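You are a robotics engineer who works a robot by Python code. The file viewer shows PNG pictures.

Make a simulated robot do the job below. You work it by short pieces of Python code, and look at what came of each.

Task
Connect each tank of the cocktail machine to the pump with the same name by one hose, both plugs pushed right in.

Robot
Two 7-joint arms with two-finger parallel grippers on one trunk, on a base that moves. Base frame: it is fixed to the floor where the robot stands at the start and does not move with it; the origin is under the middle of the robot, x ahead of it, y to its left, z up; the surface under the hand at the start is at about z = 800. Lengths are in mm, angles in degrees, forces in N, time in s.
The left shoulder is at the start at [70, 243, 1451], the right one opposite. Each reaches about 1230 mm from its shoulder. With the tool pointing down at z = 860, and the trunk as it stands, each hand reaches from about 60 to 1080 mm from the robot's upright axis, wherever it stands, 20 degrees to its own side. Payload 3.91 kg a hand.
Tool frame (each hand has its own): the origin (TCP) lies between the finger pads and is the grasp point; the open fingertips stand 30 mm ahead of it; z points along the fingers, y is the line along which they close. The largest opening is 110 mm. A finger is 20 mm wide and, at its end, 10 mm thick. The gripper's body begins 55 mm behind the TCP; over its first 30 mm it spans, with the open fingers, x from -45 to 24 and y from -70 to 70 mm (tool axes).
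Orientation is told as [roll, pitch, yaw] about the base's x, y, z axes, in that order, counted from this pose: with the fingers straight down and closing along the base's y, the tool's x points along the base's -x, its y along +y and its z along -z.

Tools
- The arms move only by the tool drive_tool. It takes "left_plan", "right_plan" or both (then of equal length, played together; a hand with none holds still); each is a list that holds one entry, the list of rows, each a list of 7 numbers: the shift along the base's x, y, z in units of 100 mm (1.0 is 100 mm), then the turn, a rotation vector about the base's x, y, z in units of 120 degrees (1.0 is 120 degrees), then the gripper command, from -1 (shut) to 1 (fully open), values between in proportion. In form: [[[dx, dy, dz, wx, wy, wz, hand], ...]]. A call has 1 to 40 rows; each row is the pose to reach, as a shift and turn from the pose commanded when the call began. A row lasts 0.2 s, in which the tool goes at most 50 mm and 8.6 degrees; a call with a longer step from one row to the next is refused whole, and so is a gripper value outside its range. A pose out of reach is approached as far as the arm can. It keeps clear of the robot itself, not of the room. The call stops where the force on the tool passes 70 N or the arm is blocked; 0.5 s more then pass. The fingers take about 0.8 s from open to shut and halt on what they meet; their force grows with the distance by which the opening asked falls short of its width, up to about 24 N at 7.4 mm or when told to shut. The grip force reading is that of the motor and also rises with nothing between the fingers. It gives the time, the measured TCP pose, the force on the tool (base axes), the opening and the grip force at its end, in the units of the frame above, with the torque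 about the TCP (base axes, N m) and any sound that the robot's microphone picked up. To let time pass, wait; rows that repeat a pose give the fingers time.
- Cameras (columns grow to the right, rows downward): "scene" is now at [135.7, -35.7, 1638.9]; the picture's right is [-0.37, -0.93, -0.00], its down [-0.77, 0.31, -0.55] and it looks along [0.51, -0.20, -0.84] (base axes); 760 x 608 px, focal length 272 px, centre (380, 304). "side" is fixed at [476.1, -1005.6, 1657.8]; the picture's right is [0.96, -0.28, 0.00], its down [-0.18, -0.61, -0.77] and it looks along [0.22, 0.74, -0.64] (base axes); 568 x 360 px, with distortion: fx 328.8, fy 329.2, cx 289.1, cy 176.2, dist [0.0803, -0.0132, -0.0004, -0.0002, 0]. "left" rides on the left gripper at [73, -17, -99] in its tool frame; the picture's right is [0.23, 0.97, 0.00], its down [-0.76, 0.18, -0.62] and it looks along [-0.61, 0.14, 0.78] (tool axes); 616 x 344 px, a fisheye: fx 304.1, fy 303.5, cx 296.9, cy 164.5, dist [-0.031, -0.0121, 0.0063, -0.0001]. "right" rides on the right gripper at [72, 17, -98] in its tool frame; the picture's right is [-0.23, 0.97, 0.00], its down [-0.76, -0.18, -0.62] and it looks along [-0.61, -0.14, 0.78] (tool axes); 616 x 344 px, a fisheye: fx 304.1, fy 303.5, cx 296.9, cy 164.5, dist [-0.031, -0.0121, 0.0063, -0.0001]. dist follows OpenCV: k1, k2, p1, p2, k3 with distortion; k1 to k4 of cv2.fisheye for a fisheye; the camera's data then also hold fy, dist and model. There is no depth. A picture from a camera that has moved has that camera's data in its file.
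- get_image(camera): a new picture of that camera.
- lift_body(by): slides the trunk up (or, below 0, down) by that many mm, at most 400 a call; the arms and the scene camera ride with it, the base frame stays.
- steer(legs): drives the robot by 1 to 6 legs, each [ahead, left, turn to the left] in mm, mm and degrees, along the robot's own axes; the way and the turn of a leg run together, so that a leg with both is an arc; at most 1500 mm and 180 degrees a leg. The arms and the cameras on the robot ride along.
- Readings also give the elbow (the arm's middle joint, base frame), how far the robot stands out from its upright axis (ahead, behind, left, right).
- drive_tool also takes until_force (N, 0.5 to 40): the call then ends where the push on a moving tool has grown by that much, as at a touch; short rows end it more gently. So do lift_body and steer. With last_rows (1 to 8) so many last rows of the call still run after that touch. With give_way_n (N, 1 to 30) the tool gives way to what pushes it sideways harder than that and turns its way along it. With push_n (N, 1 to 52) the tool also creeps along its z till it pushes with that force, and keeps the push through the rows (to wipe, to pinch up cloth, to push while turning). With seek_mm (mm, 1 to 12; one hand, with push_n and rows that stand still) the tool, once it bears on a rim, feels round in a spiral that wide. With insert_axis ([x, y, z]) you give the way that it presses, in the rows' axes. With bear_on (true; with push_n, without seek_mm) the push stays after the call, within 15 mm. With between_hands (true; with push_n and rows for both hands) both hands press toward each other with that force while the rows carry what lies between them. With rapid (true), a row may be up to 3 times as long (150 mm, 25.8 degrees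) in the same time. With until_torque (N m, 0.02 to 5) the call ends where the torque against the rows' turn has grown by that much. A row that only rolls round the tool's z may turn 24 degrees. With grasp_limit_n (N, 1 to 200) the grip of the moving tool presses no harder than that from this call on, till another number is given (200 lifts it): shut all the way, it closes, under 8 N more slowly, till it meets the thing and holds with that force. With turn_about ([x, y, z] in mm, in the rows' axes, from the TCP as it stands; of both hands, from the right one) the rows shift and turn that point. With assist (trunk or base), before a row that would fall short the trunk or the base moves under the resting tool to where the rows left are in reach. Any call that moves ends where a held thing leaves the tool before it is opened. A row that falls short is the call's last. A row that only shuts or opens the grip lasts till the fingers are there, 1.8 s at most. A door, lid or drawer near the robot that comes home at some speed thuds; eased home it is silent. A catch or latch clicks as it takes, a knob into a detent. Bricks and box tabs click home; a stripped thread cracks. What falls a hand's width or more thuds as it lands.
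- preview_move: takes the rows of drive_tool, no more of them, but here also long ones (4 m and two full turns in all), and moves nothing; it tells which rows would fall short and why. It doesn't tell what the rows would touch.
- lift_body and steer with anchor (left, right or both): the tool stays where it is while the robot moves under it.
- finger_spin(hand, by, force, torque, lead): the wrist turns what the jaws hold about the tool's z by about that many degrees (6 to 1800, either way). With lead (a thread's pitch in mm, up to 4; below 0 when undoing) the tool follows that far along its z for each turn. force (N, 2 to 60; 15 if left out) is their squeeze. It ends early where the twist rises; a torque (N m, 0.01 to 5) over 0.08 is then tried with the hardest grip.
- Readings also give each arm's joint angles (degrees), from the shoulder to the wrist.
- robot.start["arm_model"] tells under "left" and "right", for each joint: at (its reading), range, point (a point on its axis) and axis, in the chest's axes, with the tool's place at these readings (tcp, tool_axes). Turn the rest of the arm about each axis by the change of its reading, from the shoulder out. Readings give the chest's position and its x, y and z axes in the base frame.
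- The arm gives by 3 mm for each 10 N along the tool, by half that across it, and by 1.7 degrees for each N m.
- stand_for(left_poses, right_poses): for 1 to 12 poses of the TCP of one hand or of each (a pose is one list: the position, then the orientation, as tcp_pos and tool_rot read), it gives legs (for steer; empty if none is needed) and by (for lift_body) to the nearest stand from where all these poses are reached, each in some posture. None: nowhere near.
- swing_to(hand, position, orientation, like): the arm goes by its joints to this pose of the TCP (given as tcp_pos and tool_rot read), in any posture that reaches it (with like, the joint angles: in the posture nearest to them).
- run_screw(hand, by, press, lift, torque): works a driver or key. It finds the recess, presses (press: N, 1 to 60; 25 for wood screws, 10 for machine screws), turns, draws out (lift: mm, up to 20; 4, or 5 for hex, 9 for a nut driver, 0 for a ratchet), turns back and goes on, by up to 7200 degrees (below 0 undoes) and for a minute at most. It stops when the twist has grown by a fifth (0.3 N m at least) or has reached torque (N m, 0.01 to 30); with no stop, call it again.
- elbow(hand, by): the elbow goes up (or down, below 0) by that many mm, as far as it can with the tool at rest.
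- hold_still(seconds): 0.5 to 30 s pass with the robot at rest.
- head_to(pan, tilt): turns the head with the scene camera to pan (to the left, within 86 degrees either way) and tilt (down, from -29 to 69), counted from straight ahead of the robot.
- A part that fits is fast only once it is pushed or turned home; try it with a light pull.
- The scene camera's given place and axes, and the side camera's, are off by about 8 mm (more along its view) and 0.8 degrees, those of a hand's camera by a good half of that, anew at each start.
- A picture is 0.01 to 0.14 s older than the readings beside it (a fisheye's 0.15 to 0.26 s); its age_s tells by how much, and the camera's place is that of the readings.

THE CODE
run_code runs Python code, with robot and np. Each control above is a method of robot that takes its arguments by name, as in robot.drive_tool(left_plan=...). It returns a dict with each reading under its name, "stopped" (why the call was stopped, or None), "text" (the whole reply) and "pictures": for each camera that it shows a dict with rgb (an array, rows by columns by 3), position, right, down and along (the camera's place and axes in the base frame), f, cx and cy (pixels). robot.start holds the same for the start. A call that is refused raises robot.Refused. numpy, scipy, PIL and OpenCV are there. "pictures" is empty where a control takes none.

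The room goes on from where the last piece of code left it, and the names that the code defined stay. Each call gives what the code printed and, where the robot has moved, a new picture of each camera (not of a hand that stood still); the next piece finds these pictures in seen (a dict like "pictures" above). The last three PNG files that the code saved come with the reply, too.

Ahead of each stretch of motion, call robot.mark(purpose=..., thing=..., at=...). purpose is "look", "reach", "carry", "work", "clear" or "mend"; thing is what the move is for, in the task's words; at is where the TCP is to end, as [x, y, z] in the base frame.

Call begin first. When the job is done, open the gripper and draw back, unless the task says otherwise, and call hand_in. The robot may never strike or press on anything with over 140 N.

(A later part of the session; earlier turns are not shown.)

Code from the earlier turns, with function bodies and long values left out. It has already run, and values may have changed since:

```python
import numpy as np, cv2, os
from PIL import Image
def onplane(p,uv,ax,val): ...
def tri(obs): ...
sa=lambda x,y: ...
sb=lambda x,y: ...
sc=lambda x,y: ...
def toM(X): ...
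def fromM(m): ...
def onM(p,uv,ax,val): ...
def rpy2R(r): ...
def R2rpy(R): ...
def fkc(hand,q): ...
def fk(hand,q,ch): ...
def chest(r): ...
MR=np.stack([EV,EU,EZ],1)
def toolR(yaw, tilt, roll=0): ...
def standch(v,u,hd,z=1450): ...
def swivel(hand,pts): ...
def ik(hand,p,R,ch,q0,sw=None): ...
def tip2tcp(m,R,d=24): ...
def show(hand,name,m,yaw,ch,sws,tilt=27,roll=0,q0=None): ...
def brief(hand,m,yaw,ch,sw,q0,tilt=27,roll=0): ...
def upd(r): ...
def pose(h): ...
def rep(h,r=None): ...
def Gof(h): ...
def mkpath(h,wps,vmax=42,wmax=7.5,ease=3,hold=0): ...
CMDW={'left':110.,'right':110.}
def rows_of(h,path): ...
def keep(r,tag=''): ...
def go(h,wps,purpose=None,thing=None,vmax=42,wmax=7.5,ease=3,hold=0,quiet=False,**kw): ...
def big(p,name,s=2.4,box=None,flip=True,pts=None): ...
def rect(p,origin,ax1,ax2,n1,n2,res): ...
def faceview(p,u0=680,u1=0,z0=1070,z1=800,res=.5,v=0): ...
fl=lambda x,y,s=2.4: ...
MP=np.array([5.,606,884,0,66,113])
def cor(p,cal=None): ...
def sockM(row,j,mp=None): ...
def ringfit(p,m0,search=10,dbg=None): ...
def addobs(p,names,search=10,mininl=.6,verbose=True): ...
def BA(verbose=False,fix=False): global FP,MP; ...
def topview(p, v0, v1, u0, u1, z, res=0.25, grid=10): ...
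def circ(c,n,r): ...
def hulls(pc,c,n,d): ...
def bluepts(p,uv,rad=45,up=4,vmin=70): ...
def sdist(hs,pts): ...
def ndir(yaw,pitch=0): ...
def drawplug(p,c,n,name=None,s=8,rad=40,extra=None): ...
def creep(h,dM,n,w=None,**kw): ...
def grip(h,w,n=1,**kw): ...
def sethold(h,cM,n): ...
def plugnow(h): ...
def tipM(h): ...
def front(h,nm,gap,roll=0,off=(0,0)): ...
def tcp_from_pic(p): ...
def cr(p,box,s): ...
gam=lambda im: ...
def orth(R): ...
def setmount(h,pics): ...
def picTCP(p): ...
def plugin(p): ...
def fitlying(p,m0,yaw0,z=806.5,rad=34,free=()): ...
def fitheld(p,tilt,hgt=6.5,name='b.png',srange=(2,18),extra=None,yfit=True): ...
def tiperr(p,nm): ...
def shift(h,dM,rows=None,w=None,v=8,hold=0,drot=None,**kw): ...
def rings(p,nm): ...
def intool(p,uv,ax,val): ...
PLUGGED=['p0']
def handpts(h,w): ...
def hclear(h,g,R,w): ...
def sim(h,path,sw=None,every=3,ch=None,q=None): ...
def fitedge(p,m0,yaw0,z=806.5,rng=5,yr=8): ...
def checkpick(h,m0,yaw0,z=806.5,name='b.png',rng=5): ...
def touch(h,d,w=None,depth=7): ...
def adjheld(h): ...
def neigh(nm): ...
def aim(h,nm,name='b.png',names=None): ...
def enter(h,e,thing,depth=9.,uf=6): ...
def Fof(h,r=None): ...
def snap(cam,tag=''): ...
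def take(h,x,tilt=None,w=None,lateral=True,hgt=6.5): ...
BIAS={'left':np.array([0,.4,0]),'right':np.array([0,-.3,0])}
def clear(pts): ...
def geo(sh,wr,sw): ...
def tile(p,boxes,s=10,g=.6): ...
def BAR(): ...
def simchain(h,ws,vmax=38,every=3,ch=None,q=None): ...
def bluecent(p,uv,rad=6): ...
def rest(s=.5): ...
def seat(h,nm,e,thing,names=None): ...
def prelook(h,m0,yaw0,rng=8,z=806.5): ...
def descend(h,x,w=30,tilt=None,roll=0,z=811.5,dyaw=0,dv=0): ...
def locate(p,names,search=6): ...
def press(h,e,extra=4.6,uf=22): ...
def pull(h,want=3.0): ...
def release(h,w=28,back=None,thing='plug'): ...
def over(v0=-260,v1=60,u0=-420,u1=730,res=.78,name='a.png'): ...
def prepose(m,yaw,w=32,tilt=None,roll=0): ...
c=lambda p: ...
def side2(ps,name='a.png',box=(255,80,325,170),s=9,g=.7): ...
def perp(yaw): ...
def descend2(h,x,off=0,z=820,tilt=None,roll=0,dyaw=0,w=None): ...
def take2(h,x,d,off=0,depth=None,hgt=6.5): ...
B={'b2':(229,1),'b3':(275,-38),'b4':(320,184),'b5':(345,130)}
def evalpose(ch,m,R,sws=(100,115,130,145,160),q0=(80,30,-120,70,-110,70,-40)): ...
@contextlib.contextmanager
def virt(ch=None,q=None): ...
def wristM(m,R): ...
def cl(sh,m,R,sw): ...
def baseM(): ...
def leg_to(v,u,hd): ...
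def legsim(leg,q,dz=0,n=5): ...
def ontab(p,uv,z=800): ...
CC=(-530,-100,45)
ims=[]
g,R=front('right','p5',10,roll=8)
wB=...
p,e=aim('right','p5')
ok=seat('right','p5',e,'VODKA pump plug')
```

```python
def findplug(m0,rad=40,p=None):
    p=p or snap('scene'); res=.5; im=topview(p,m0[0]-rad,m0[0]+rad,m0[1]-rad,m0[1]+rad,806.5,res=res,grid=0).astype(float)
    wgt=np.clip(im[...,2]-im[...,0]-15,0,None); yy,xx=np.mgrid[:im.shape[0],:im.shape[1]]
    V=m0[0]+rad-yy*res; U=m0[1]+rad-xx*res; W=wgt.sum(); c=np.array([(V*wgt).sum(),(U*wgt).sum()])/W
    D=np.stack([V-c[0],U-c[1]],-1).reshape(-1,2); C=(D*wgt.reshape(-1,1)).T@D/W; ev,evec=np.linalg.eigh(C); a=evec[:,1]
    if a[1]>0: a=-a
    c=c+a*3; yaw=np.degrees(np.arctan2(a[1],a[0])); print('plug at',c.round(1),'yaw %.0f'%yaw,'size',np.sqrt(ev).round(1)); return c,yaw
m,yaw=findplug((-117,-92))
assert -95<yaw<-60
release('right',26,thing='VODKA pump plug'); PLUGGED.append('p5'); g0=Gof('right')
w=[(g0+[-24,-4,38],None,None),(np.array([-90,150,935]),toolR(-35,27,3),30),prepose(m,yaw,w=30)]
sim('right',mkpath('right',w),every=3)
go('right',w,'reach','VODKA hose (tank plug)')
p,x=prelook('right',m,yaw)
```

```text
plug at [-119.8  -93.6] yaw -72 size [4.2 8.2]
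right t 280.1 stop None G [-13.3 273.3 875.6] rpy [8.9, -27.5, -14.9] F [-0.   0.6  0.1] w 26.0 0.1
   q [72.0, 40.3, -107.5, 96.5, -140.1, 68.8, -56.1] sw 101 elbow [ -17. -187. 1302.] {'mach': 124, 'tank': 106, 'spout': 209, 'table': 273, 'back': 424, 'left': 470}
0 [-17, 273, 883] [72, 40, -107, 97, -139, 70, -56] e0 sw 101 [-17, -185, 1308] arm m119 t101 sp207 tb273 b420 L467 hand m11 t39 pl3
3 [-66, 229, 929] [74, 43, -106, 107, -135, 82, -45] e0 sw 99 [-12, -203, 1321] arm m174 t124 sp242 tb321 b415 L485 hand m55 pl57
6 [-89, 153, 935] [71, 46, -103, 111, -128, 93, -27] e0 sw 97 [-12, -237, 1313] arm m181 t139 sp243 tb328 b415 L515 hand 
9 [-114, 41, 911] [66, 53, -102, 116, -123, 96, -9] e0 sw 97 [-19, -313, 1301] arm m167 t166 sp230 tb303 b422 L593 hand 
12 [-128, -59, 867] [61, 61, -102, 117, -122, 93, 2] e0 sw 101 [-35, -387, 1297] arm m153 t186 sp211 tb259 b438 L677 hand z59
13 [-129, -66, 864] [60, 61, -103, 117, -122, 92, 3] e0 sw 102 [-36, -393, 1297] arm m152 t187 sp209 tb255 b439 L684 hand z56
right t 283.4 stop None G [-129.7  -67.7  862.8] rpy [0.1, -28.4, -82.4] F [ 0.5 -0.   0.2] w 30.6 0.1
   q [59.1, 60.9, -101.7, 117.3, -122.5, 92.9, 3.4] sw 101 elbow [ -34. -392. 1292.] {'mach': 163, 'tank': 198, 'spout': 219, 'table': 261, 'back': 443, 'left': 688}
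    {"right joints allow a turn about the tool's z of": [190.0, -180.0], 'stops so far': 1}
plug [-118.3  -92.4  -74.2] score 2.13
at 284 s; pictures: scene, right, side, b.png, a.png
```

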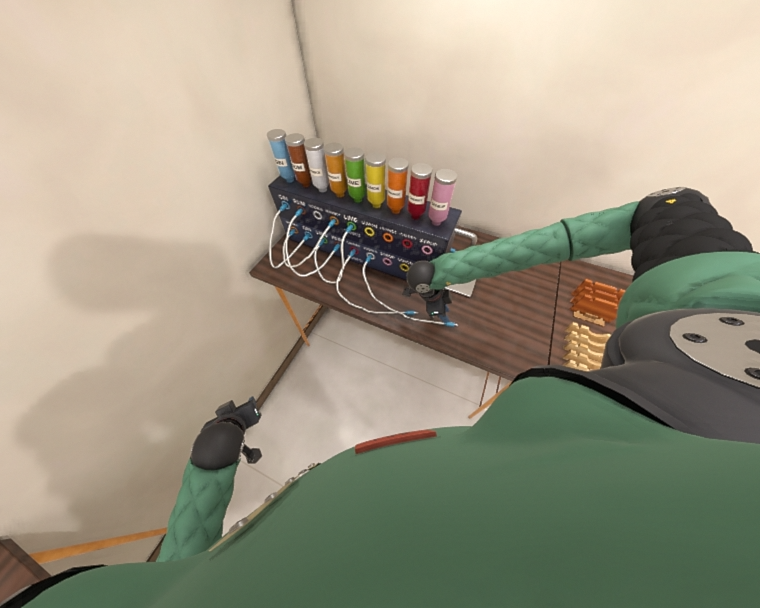

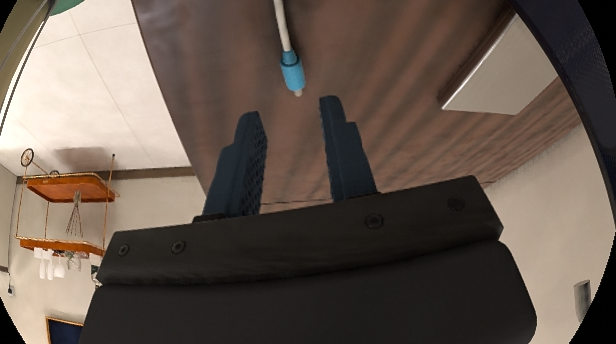

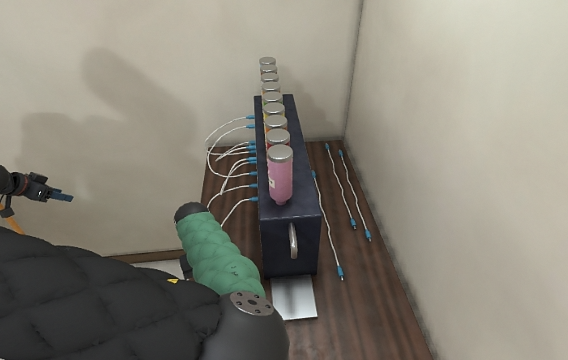

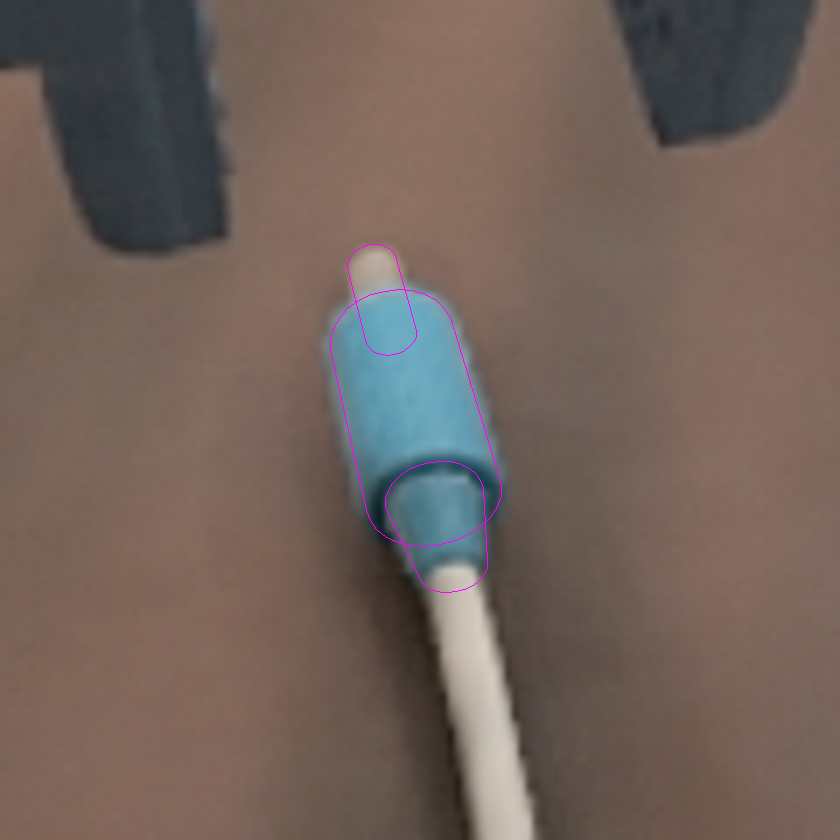

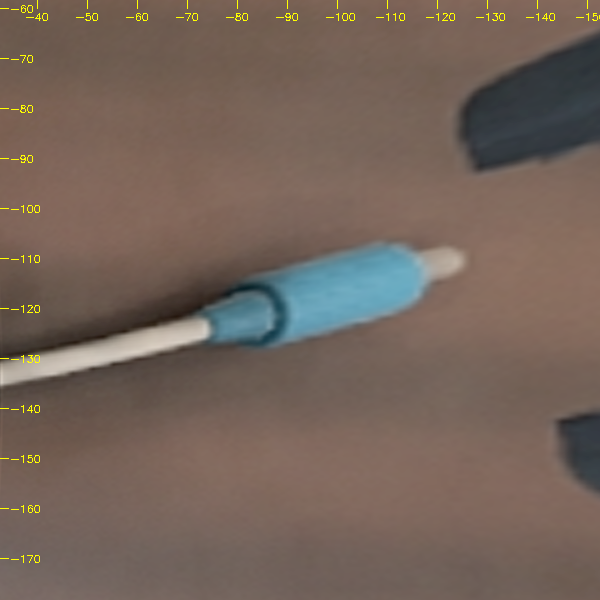

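```python
descend('right',x); rest(); q=take('right',x)
g0=Gof('right'); g,R=front('right','t2',10)
w=[(g0+[0,8,35],None,None),(np.array([-135,70,975]),toolR(-58,28),None),(np.array([-135,265,1060]),toolR(-28,28),None),(np.array([-105,440,1055]),toolR(-6,28),None),(g+[-22,-2,8],R,None),(g,R,None)]
sim('right',mkpath('right',w,vmax=34),every=2);
```

```text
plug [-116.8  -93.4  -74.9] score 1.78
needed shift [ 0.5 -5.5  0. ] along 5.4 yaw diff -0.9 G [-117.7  -86.4  813. ]
right t 287.9 stop stopped in row 7 (right hand): the force on the tool changed by as much as was asked; the commanded pose now lies on the row's line, as far along as the tool got G [-121.1  -90.7  807.7] rpy [-0.1, -28.1, -84.3] F [ 0.5 -2.8  2.1] w 30.6 0.0
   q [55.3, 60.6, -102.4, 112.4, -124.6, 87.8, 3.2] sw 104 elbow [ -43. -401. 1273.] {'mach': 154, 'tank': 193, 'spout': 198, 'table': 205, 'back': 451, 'left': 710}
right t 288.6 stop None G [-121.3  -90.1  808.1] rpy [-0.3, -27.7, -84.2] F [-0.6  0.4  0.6] w 12.8 23.9
   q [55.3, 60.8, -102.3, 112.5, -124.5, 87.3, 3.0] sw 104 elbow [ -42. -401. 1274.] {'mach': 154, 'tank': 192, 'spout': 198, 'table': 206, 'back': 451, 'left': 711}
    {'left_mean force': [-0.2, -0.04, -0.23], 'right_mean force': [0.27, -0.37, 0.51], "right joints allow a turn about the tool's z of": [180.0, -180.0], 'stops so far': 1}
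held s 9.0 dy -1.0 score 7.07 [-1.  -1.  28.4]
0 [-120, -87, 814] [56, 61, -102, 113, -124, 88, 3] e0 sw 104 [-45, -403, 1278] arm m144 t182 sp190 tb206 b448 L705 hand z6
2 [-121, -70, 863] [59, 62, -101, 116, -121, 92, 2] e0 sw 101 [-40, -403, 1294] arm m143 t179 sp202 tb255 b443 L688 hand z55
4 [-127, -26, 910] [62, 59, -99, 119, -119, 97, 1] e0 sw 98 [-30, -374, 1302] arm m163 t178 sp226 tb302 b433 L646 hand 
6 [-133, 27, 948] [66, 55, -98, 119, -117, 101, -2] e0 sw 95 [-20, -330, 1306] arm m189 t173 sp248 tb340 b423 L597 hand 
8 [-135, 83, 983] [69, 50, -97, 118, -116, 104, -7] e0 sw 93 [-13, -282, 1313] arm m212 t161 sp267 tb374 b416 L548 hand 
10 [-135, 139, 1017] [73, 46, -97, 116, -116, 106, -14] e0 sw 92 [-10, -234, 1326] arm m236 t153 sp288 tb409 b413 L500 hand 
12 [-135, 199, 1046] [76, 41, -97, 113, -117, 106, -23] e0 sw 91 [-10, -185, 1341] arm m259 t153 sp307 tb438 b413 L453 hand 
14 [-135, 264, 1060] [78, 36, -97, 109, -118, 104, -32] e0 sw 92 [-17, -134, 1352] arm m274 t154 sp321 tb452 b420 L403 hand 
16 [-131, 330, 1059] [80, 31, -98, 102, -120, 100, -42] e0 sw 93 [-30, -85, 1358] arm m280 t155 sp330 tb451 b433 L351 hand 
18 [-119, 396, 1058] [81, 26, -99, 95, -121, 96, -52] e0 sw 93 [-46, -42, 1362] arm m282 t161 sp340 tb449 b449 L299 hand 
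20 [-95, 455, 1046] [81, 22, -99, 86, -123, 90, -62] e0 sw 94 [-62, -7, 1361] arm m268 t166 sp346 tb438 b465 L253 hand 
22 [-52, 480, 1004] [79, 20, -100, 77, -124, 83, -69] e0 sw 95 [-73, 6, 1342] arm m209 t152 sp331 tb397 b476 L234 hand m49 pl54
24 [-28, 482, 995] [78, 20, -100, 74, -124, 81, -71] e0 sw 96 [-74, 6, 1338] arm m185 t142 sp326 tb387 b477 L231 hand m25 t53 pl50
at 289 s; pictures: scene, right, side, a.png, b.png
```

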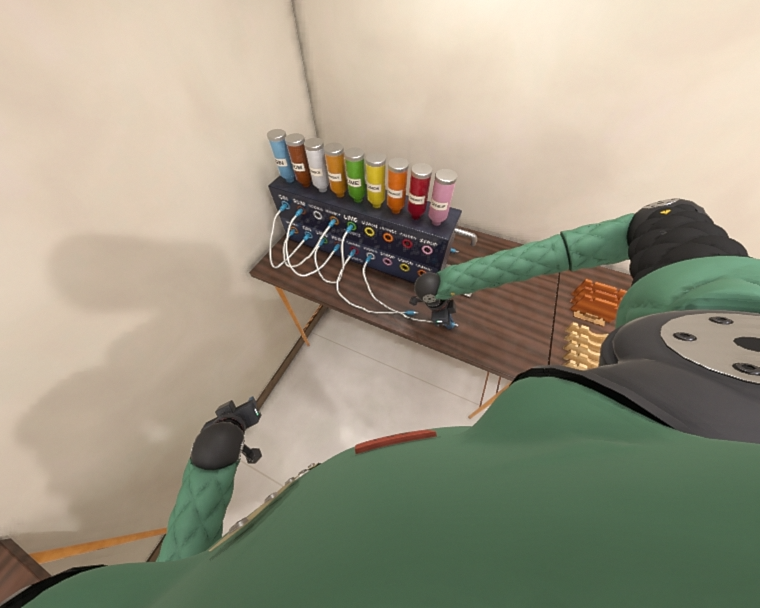

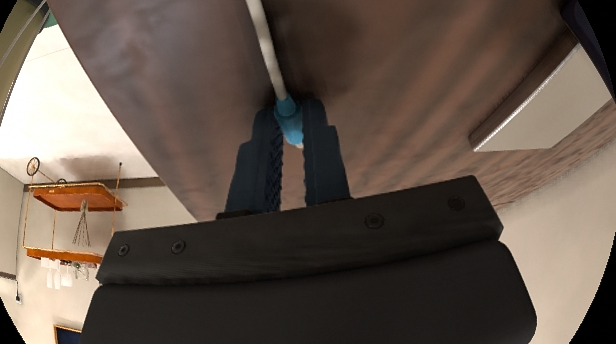

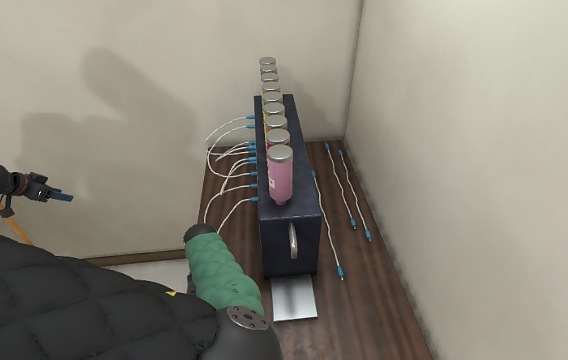

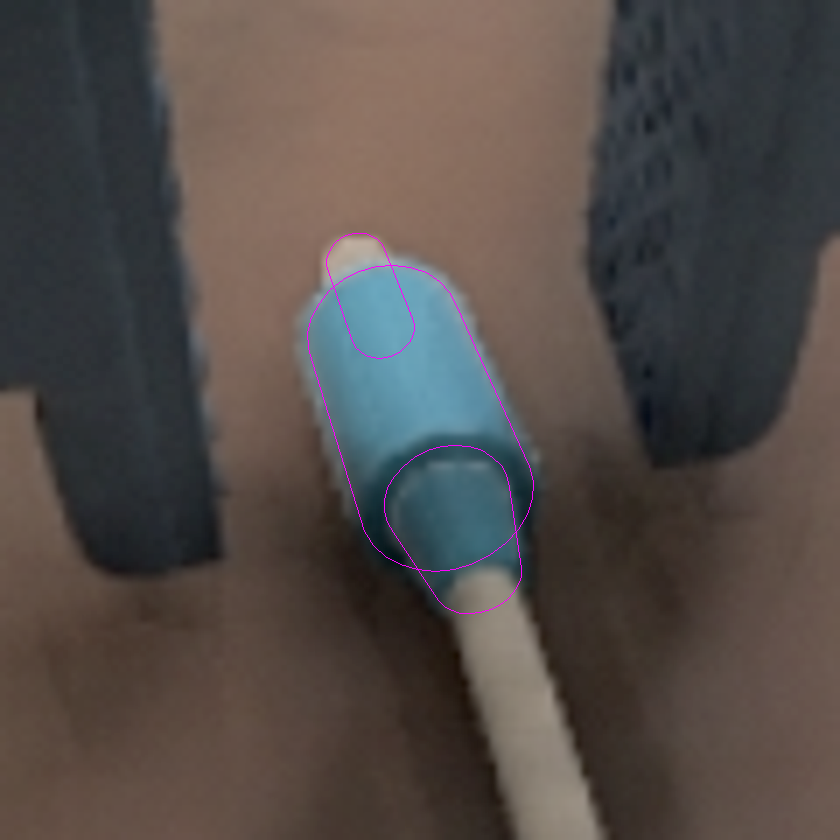

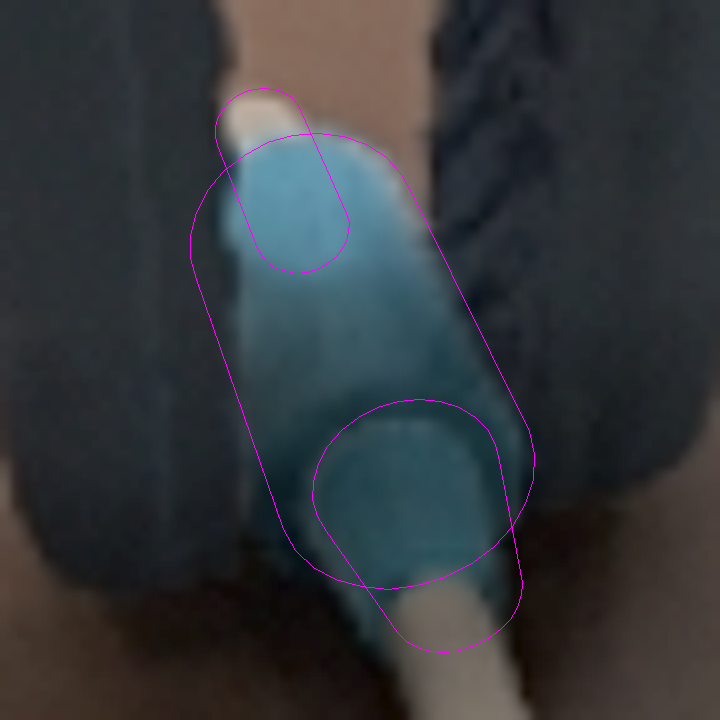

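```python
go('right',w,'carry','VODKA hose (tank plug)',vmax=34)
rest(.8); s=over(); p,e=aim('right','t2')
```

```text
right t 294.6 stop None G [-27.9 480.5 995.9] rpy [0.5, -27.9, -10.9] F [ 0.2  0.8 -0.8] w 12.8 24.1
   q [80.0, 20.3, -102.7, 75.9, -123.4, 80.0, -69.3] sw 98 elbow [ -66.    3. 1352.] {'mach': 200, 'tank': 150, 'spout': 338, 'table': 395, 'back': 475, 'left': 237}
    {"right joints allow a turn about the tool's z of": [260.0, -110.0], 'stops so far': 1}
rings ['p2', 'p3', 't0', 't1', 't3', 't4', 't5'] fit [ 1.77 -2.17 -1.09  0.16 -0.06 -0.02] rms 0.06
tip - socket [-9.12 -2.43 -0.21] yaw 0.0 pitch 0.2
at 295 s; pictures: scene, right, side, a.png, b.png
```

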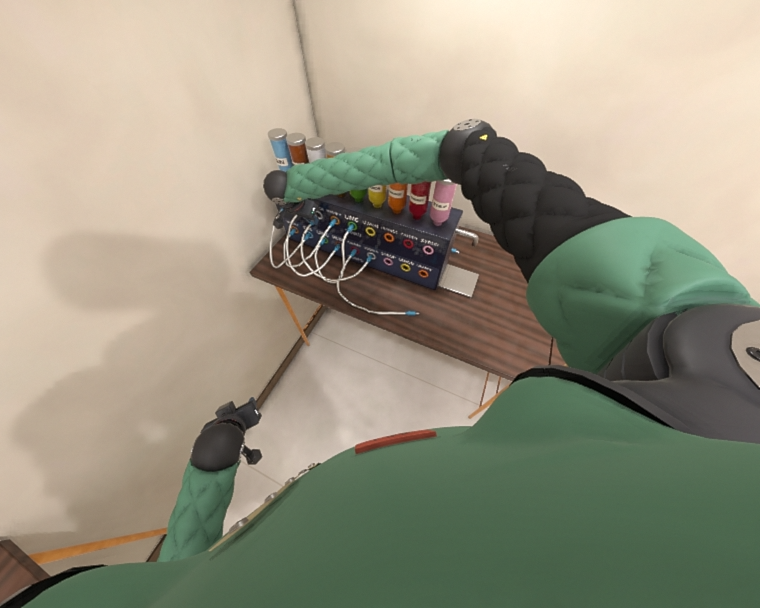

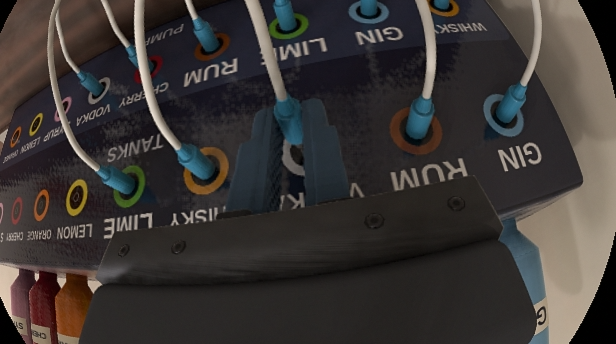

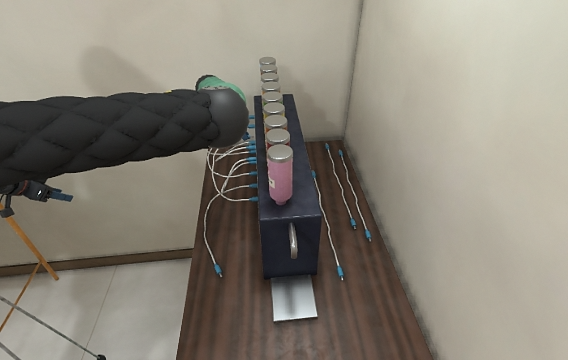

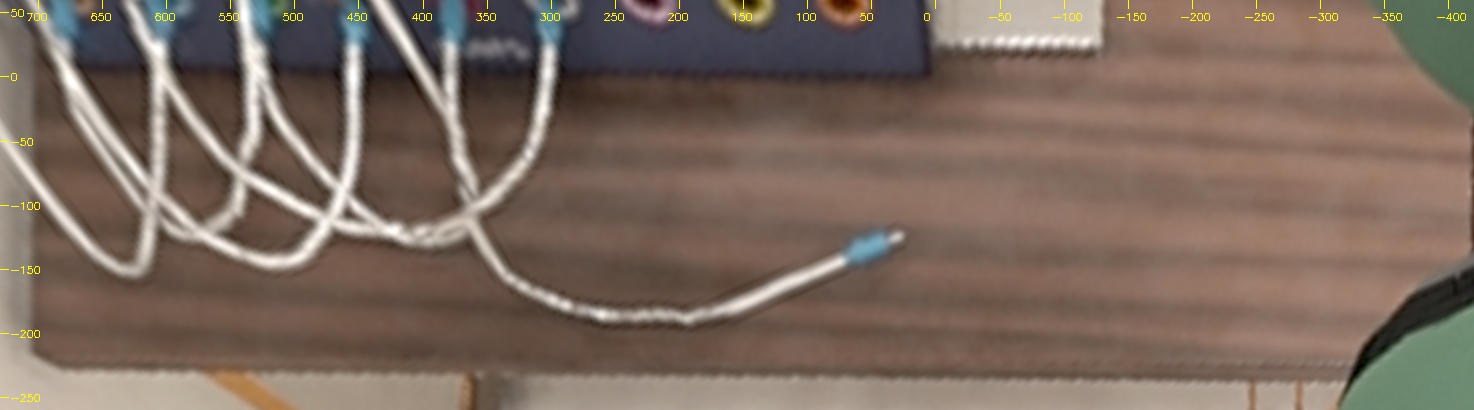

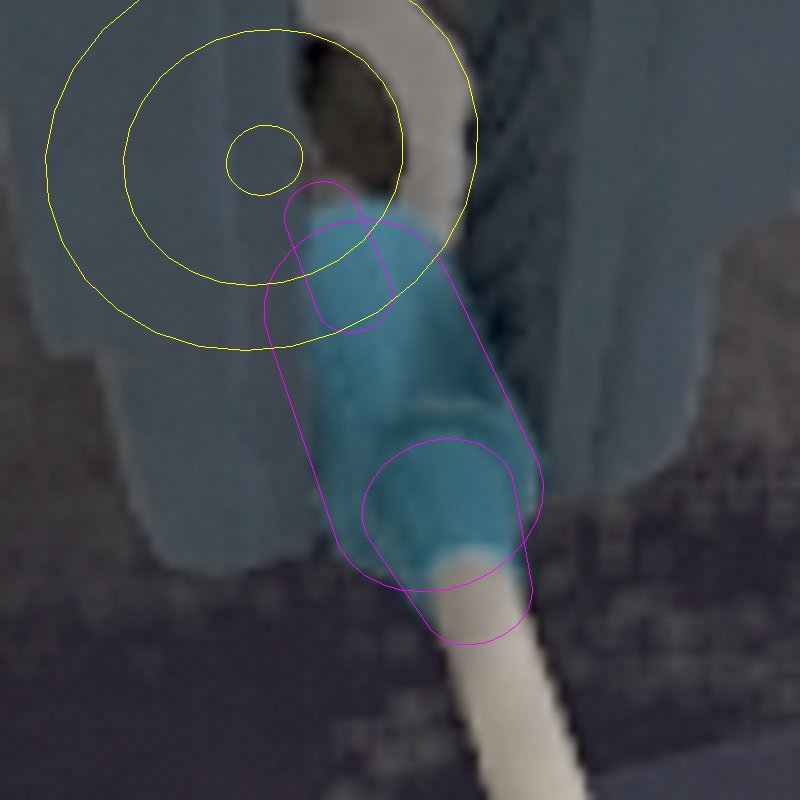

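```python
ok=seat('right','t2',e,'VODKA tank plug'); print(ok)
```

```text
right t 297.4 stop stopped in row 8 (right hand): the force on the tool changed by as much as was asked; the commanded pose now lies on the row's line, as far along as the tool got G [-19.4 484.6 993.5] rpy [0.5, -27.9, -10.9] F [ 0.5 -0.8  0.3] w 12.8 24.1
   q [79.9, 20.0, -102.6, 74.4, -123.2, 79.3, -70.4] sw 98 elbow [ -65.    6. 1347.] {'mach': 192, 'tank': 147, 'spout': 338, 'table': 394, 'back': 476, 'left': 234}
    {"right joints allow a turn about the tool's z of": [260.0, -100.0], 'stops so far': 1, 'stopped in row 8 (right hand)': "the force on the tool changed by as much as was asked; the commanded pose now lies on the row's line, as far along as the tool got"}
rings ['p2', 'p3', 't0', 't1', 't3', 't4', 't5'] fit [ 0.82 -0.78 -0.62  0.08 -0.   -0.01] rms 0.07
tip - socket [ 0.48  0.74 -1.03] yaw 0.0 pitch 0.3
NOT IN
False
at 298 s; pictures: scene, right, side, b.png
```

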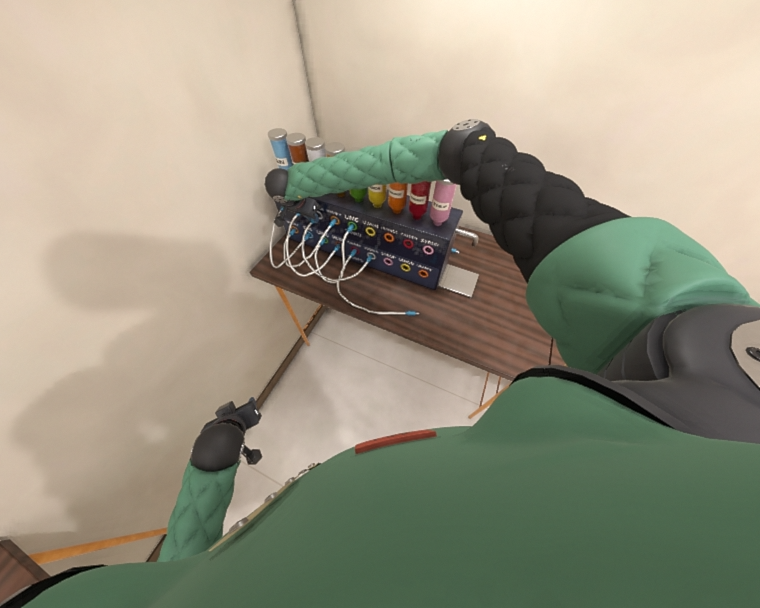

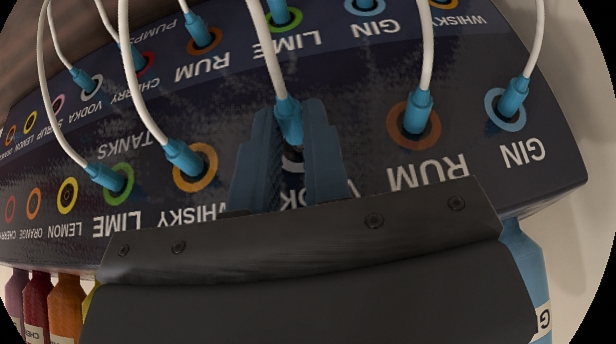

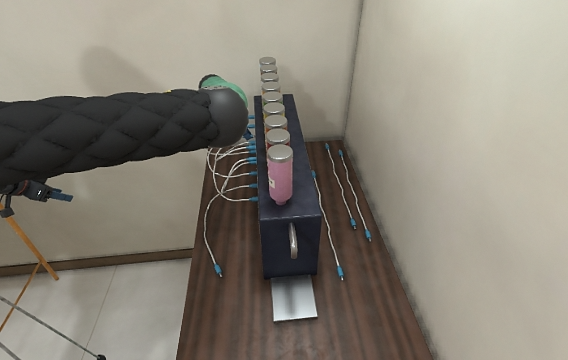

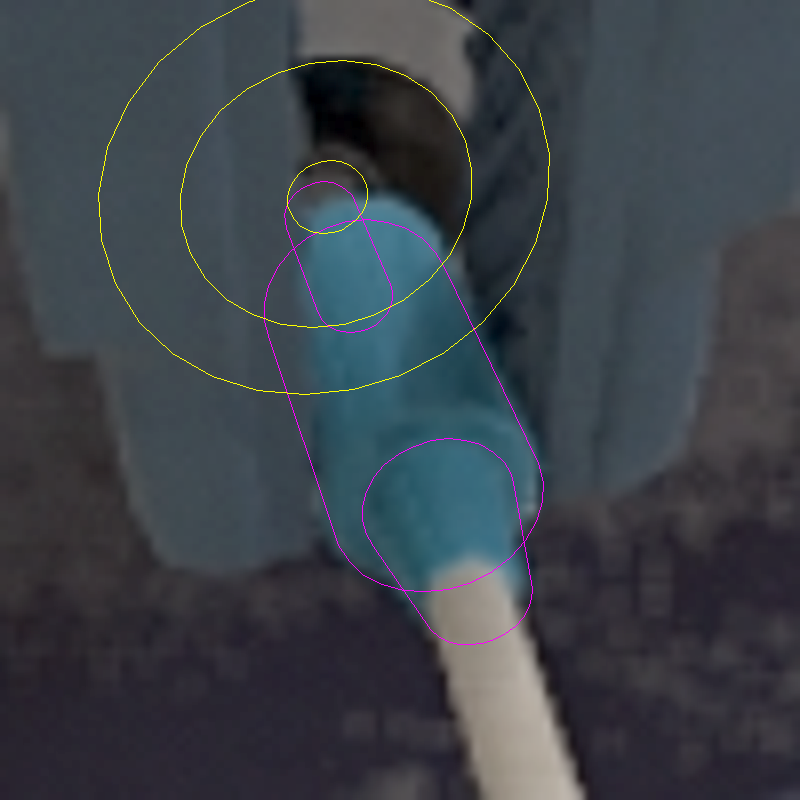

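```python
BIAS['right']=np.array([0,.15,-.1])
def reenter(h,e,depth=8.,uf=6):
    nM=ndir(MP[3])@MR; w=CMDW[h]; lat=np.array([0,-e[1],-e[2]]); pts=[-nM*.6+lat*.6,-nM*.3+lat]; k=int(np.ceil((depth-e[0])/1.6))
    pts+=[nM*(depth-e[0])*(i+1)/k+lat for i in range(k)]
    r=upd(robot.drive_tool(**{h+'_plan':[[[*(p_@MR.T/100).tolist(),0,0,0,w/55-1] for p_ in pts]]},until_force=uf)); rep(h,r); return r
def finish(h,nm):
    rest(); p,e=aim(h,nm)
    if e[0]<3.5: print('NOT IN'); return False,e
    r=press(h,e)
    if 'snap' not in str(r.get('heard')): print('NO SNAP'); p,e=aim(h,nm); return False,e
    pull(h); p,e=aim(h,nm); return True,e
p,e=aim('right','t2'); reenter('right',e-BIAS['right']); ok,e=finish('right','t2'); print(ok)
```

```text
rings ['p2', 'p3', 't0', 't1', 't3', 't4', 't5'] fit [ 0.83 -0.78 -0.62  0.08  0.   -0.01] rms 0.07
tip - socket [ 0.49  0.73 -1.03] yaw 0.0 pitch 0.3
right t 299.7 stop None G [-12.8 482.7 995.2] rpy [0.4, -27.6, -10.9] F [-5.5 -0.7 -0.5] w 12.8 24.1
   q [80.0, 20.3, -102.5, 73.9, -122.8, 78.9, -71.1] sw 98 elbow [ -66.    5. 1350.] {'mach': 188, 'tank': 143, 'spout': 337, 'table': 396, 'back': 475, 'left': 235}
    {"right joints allow a turn about the tool's z of": [270.0, -100.0], 'stops so far': 1}
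rings ['p3', 't0', 't1', 't3', 't4', 't5'] fit [-0.02 -2.07 -1.54  0.1  -0.07  0.03] rms 0.05
tip - socket [ 6.15  0.3  -0.72] yaw 0.0 pitch -0.1
right t 302.0 stop None G [ -6.1 483.5 996.3] rpy [0.2, -27.1, -10.8] F [-15.5  -2.   -0.8] w 12.8 24.5
   q [79.9, 20.3, -102.3, 72.9, -122.2, 78.5, -72.4] sw 98 elbow [ -63.    5. 1350.] {'mach': 185, 'tank': 140, 'spout': 338, 'table': 398, 'back': 477, 'left': 236}
    {"right joints allow a turn about the tool's z of": [270.0, -100.0], 'heard': 'snap', 'stops so far': 1}
right t 303.1 stop None G [ -6.1 483.4 996. ] rpy [0.7, -28.0, -10.9] F [0.9 2.6 1.1] w 12.8 23.6
   q [80.0, 20.4, -102.6, 73.7, -123.1, 78.6, -71.4] sw 98 elbow [ -62.    7. 1352.] {'mach': 186, 'tank': 141, 'spout': 337, 'table': 396, 'back': 475, 'left': 236}
    {'left_mean force': [0.15, -0.33, -0.08], 'right_mean force': [2.35, 2.4, 1.26], "right joints allow a turn about the tool's z of": [270.0, -100.0], 'stops so far': 1}
rings ['p3', 'p4', 't0', 't1', 't3', 't4', 't5'] fit [ 1.14 -1.47 -1.    0.05  0.01  0.03] rms 0.04
tip - socket [12.54  0.09 -0.56] yaw 0.1 pitch 0.3
True
at 303 s; pictures: scene, right, side, b.png
```

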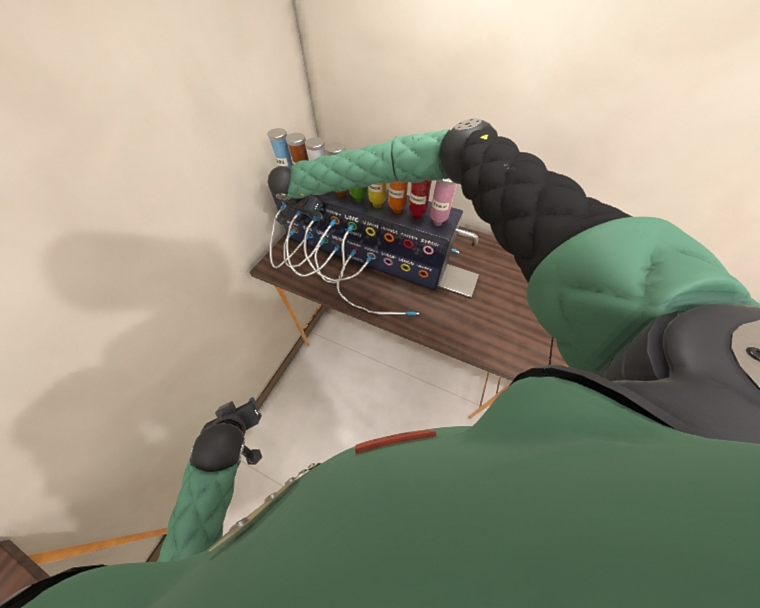

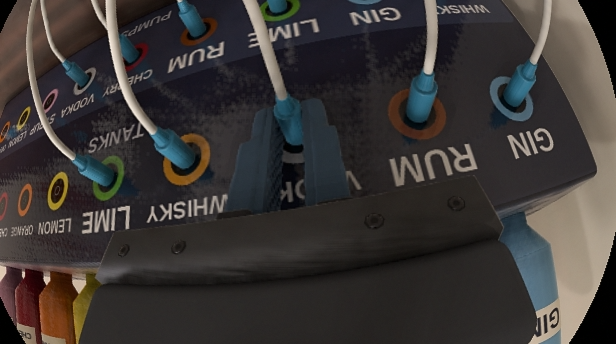

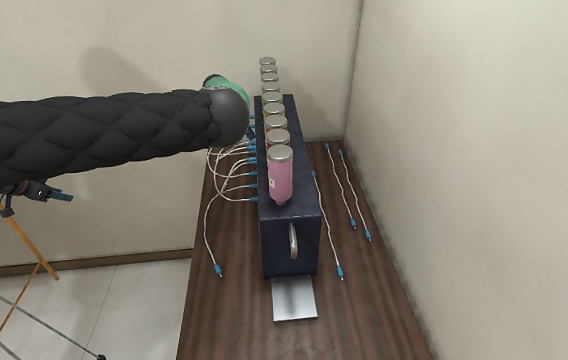

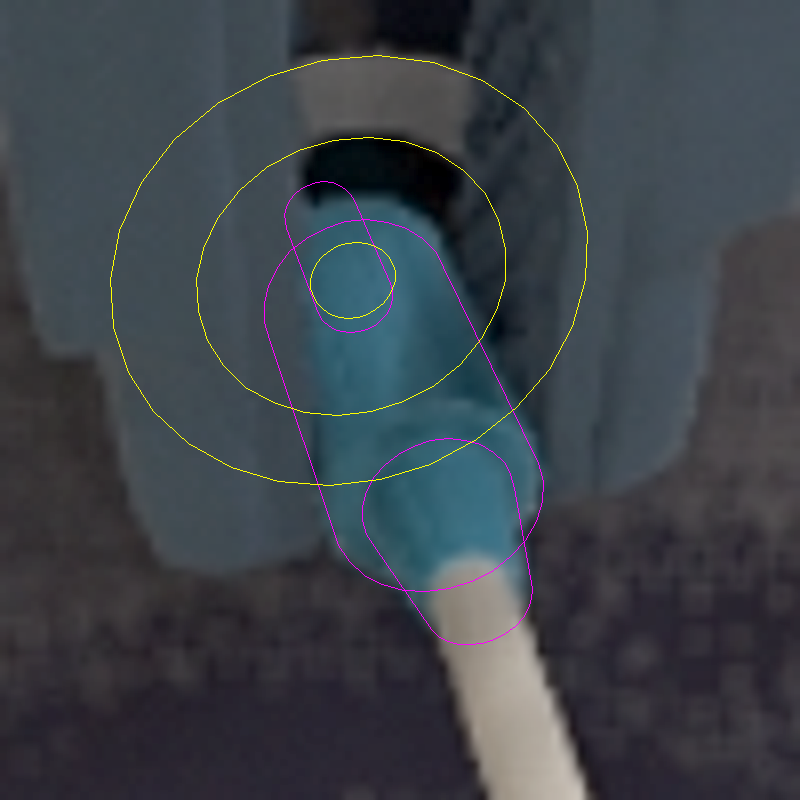

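```python
PLUGGED.append('t2'); BIAS['right']=np.array([0,.15,-.2]); g0=Gof('right')
w1=[(g0+[-24,0,38],None,None),(np.array([-105,330,1075]),toolR(-20,26),30),(np.array([-115,-20,1060]),toolR(-58,26),34),(np.array([-60,-305,1030]),toolR(-90,27),34)]
q1=sim('right',mkpath('right',w1,vmax=44),every=3); leg=leg_to(*CC); print(leg); legsim(leg,q1,n=3)
B['b2']=(230.4,0.1)
with virt(standch(*CC,1450),q1):
    print('at C',Gof('right'))
    w2=[(np.array([245,-170,945]),toolR(-95,27),34),prepose([240,0],-96,w=34)]
    q2=sim('right',mkpath('right',w2,vmax=34),every=2)
with virt(standch(*CC,1450),q2):
    sim('right',mkpath('right',[(np.array([238,5,808]),toolR(-96,28),34)],vmax=20),every=2)
```

```text
0 [-11, 484, 1003] [80, 21, -102, 74, -122, 79, -71] e0 sw 98 [-67, 7, 1355] arm m180 t135 sp336 tb395 b470 L232 hand m8 t36 pl0
3 [-76, 430, 1063] [83, 25, -101, 89, -119, 90, -59] e0 sw 97 [-46, -27, 1384] arm m266 t170 sp357 tb456 b449 L273 hand 
6 [-107, 300, 1075] [83, 35, -99, 105, -116, 98, -39] e0 sw 95 [-15, -116, 1384] arm m285 t163 sp343 tb470 b418 L377 hand 
9 [-112, 165, 1071] [81, 47, -99, 117, -114, 102, -24] e0 sw 95 [0, -226, 1380] arm m277 t165 sp328 tb466 b403 L491 hand 
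12 [-115, 32, 1063] [78, 60, -100, 127, -112, 103, -13] e0 sw 96 [-9, -350, 1383] arm m266 t184 sp322 tb458 b412 L608 hand 
15 [-109, -101, 1054] [76, 75, -101, 133, -113, 100, -6] e0 sw 99 [-52, -483, 1400] arm m243 t189 sp301 tb449 b455 L728 hand 
18 [-82, -230, 1040] [74, 89, -103, 132, -113, 95, -6] e0 sw 105 [-125, -598, 1431] arm m242 t210 sp259 tb434 b499 L849 hand 
21 [-60, -305, 1030] [73, 97, -104, 129, -112, 92, -8] e0 sw 108 [-171, -647, 1449] arm m272 t255 sp254 tb423 b463 L921 hand 
[181.87802795610432, -135.0922843634052, -0.29999999999999716]
-754 -134  r G[-64, -311, 1041] el[-169, -653, 1452] m286 t264 tb435 L929  l G[-638, 353, 891] el[-1188, 79, 1003] m724 t756 tb569 L468 z82
-679 -122  r G[11, -301, 1041] el[-96, -642, 1452] m270 t235 tb435 L919 sp73 l G[-563, 364, 891] el[-1113, 91, 1003] m649 t681 tb503 L456 z82
-605 -111  r G[85, -291, 1041] el[-22, -632, 1452] m262 t224 tb435 L909 sp66 l G[-487, 375, 891] el[-1038, 103, 1003] m573 t605 tb441 L445 z82
-530 -100  r G[159, -281, 1041] el[52, -622, 1452] m255 t222 tb435 L899 sp89 l G[-412, 386, 891] el[-963, 115, 1003] m498 t530 tb383 L434 z82
at C [ 159.4 -281.3 1042.8]
0 [164, -278, 1039] [73, 96, -104, 128, -112, 92, -8] e0 sw 108 [57, -618, 1451] arm m251 t220 sp228 tb433 b239 L896 hand 
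2 [198, -250, 1008] [73, 90, -105, 121, -111, 90, -7] e0 sw 109 [92, -581, 1436] arm m214 t208 sp208 tb402 b201 L868 hand 
4 [234, -208, 971] [72, 83, -105, 114, -109, 88, -5] e0 sw 109 [132, -530, 1414] arm m173 t197 sp196 tb364 b162 L825 hand 
6 [245, -153, 935] [70, 75, -105, 108, -108, 87, -2] e0 sw 109 [164, -472, 1389] arm m129 t174 sp184 tb328 b149 L769 hand 
8 [245, -92, 905] [69, 68, -105, 103, -106, 86, 1] e0 sw 108 [188, -412, 1364] arm m103 t155 sp172 tb298 b148 L708 hand m43
10 [244, -30, 881] [68, 61, -105, 98, -105, 87, 3] e0 sw 107 [203, -350, 1339] arm m96 t147 sp170 tb273 b148 L644 hand m36
12 [243, 22, 865] [68, 55, -104, 93, -104, 87, 4] e0 sw 106 [209, -300, 1321] arm m92 t141 sp172 tb257 b149 L592 hand m34 z57
13 [243, 29, 864] [68, 54, -104, 92, -103, 87, 4] e0 sw 105 [209, -293, 1319] arm m92 t140 sp172 tb255 b149 L585 hand m33 z56
0 [243, 27, 860] [68, 54, -104, 92, -104, 87, 4] e0 sw 105 [209, -293, 1317] arm m91 t140 sp170 tb252 b150 L586 hand m33 z53
2 [241, 17, 836] [66, 54, -105, 91, -104, 85, 4] e0 sw 107 [206, -294, 1308] arm m85 t139 sp158 tb227 b152 L597 hand m31 z28
4 [238, 6, 811] [64, 54, -105, 90, -105, 83, 4] e0 sw 108 [203, -294, 1297] arm m79 t137 sp148 tb203 b154 L607 hand m29 z3
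5 [238, 5, 808] [64, 54, -105, 90, -105, 83, 4] e0 sw 108 [202, -294, 1296] arm m79 t137 sp147 tb200 b154 L609 hand m29 z0
at 303 s; pictures: none, as the robot has not moved
```

```python
release('right',28,thing='VODKA tank plug'); g0=Gof('right'); w1[0]=(g0+[-24,0,38],None,None)
robot.mark(purpose='reach',thing='hose for SYRUP (pump plug)',at=fromM([238,17,832]).round(1).tolist())
go('right',w1,vmax=44)
r=upd(robot.steer(legs=[[leg[0],leg[1],0]])); print(r['stopped'],baseM()); rep('right',r)
assert r['stopped'] is None and abs(baseM()[0]-CC[0])<15 and abs(baseM()[1]-CC[1])<15
sim('right',mkpath('right',w2,vmax=34),every=4)
go('right',w2,vmax=34)
p,x=prelook('right',B['b2'],-91)
```

```text
right t 303.7 stop None G [ -8.7 482.8 996.3] rpy [0.6, -27.9, -11.3] F [-0.  -0.5 -0.4] w 27.8 0.0
   q [80.0, 20.3, -102.6, 73.6, -123.1, 78.9, -71.0] sw 98 elbow [ -65.    5. 1348.] {'mach': 187, 'tank': 142, 'spout': 338, 'table': 396, 'back': 476, 'left': 236}
right t 309.1 stop None G [ -60.9 -305.2 1029.4] rpy [-0.4, -26.7, -99.8] F [-1.   0.   0.1] w 33.8 0.1
   q [69.9, 95.8, -100.6, 128.5, -112.1, 91.7, -7.3] sw 108 elbow [-161. -646. 1446.] {'mach': 284, 'tank': 265, 'spout': 269, 'table': 432, 'back': 474, 'left': 927}
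    {"right joints allow a turn about the tool's z of": [180.0, -160.0], 'stops so far': 1}
None (np.float64(-527.0467577346778), np.float64(-98.82203783247887), np.float64(45.5))
right t 311.4 stop None G [ 166.9 -271.1 1028.1] rpy [-0.6, -26.8, -99.6] F [ 1.1  0.2 -0.1] w 33.8 0.0
   q [69.9, 95.8, -100.6, 128.3, -112.1, 91.6, -7.4] sw 108 elbow [  66. -612. 1446.] {'mach': 247, 'tank': 216, 'spout': 221, 'table': 428, 'back': 246, 'left': 894}
    {'stops so far': 1}
0 [171, -268, 1025] [70, 95, -101, 127, -111, 92, -8] e0 sw 108 [66, -612, 1443] arm m234 t212 sp215 tb418 b230 L885 hand 
4 [238, -198, 963] [69, 83, -101, 114, -109, 89, -4] e0 sw 108 [134, -529, 1402] arm m165 t194 sp194 tb357 b157 L815 hand 
8 [245, -86, 903] [67, 69, -101, 104, -107, 88, 2] e0 sw 106 [185, -419, 1351] arm m102 t153 sp171 tb296 b149 L702 hand m42
12 [243, 22, 865] [66, 57, -101, 95, -105, 89, 5] e0 sw 103 [205, -313, 1308] arm m92 t141 sp170 tb257 b149 L591 hand m34 z57
13 [243, 29, 864] [66, 56, -100, 94, -105, 90, 5] e0 sw 103 [206, -307, 1306] arm m91 t140 sp170 tb255 b149 L585 hand m33 z56
right t 315.3 stop None G [241.8  30.4 863.1] rpy [0.2, -27.8, -106.0] F [ 0.  -0.2  0.5] w 33.8 0.1
   q [66.2, 56.4, -100.2, 95.0, -105.3, 89.4, 5.1] sw 103 elbow [ 208. -308. 1306.] {'mach': 82, 'tank': 131, 'spout': 165, 'table': 264, 'back': 161, 'left': 588}
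    {"right joints allow a turn about the tool's z of": [170.0, -170.0], 'stops so far': 1}
plug [231.4  -1.5 -91.9] score 1.91
at 316 s; pictures: scene, right, left, side, b.png, a.png
```

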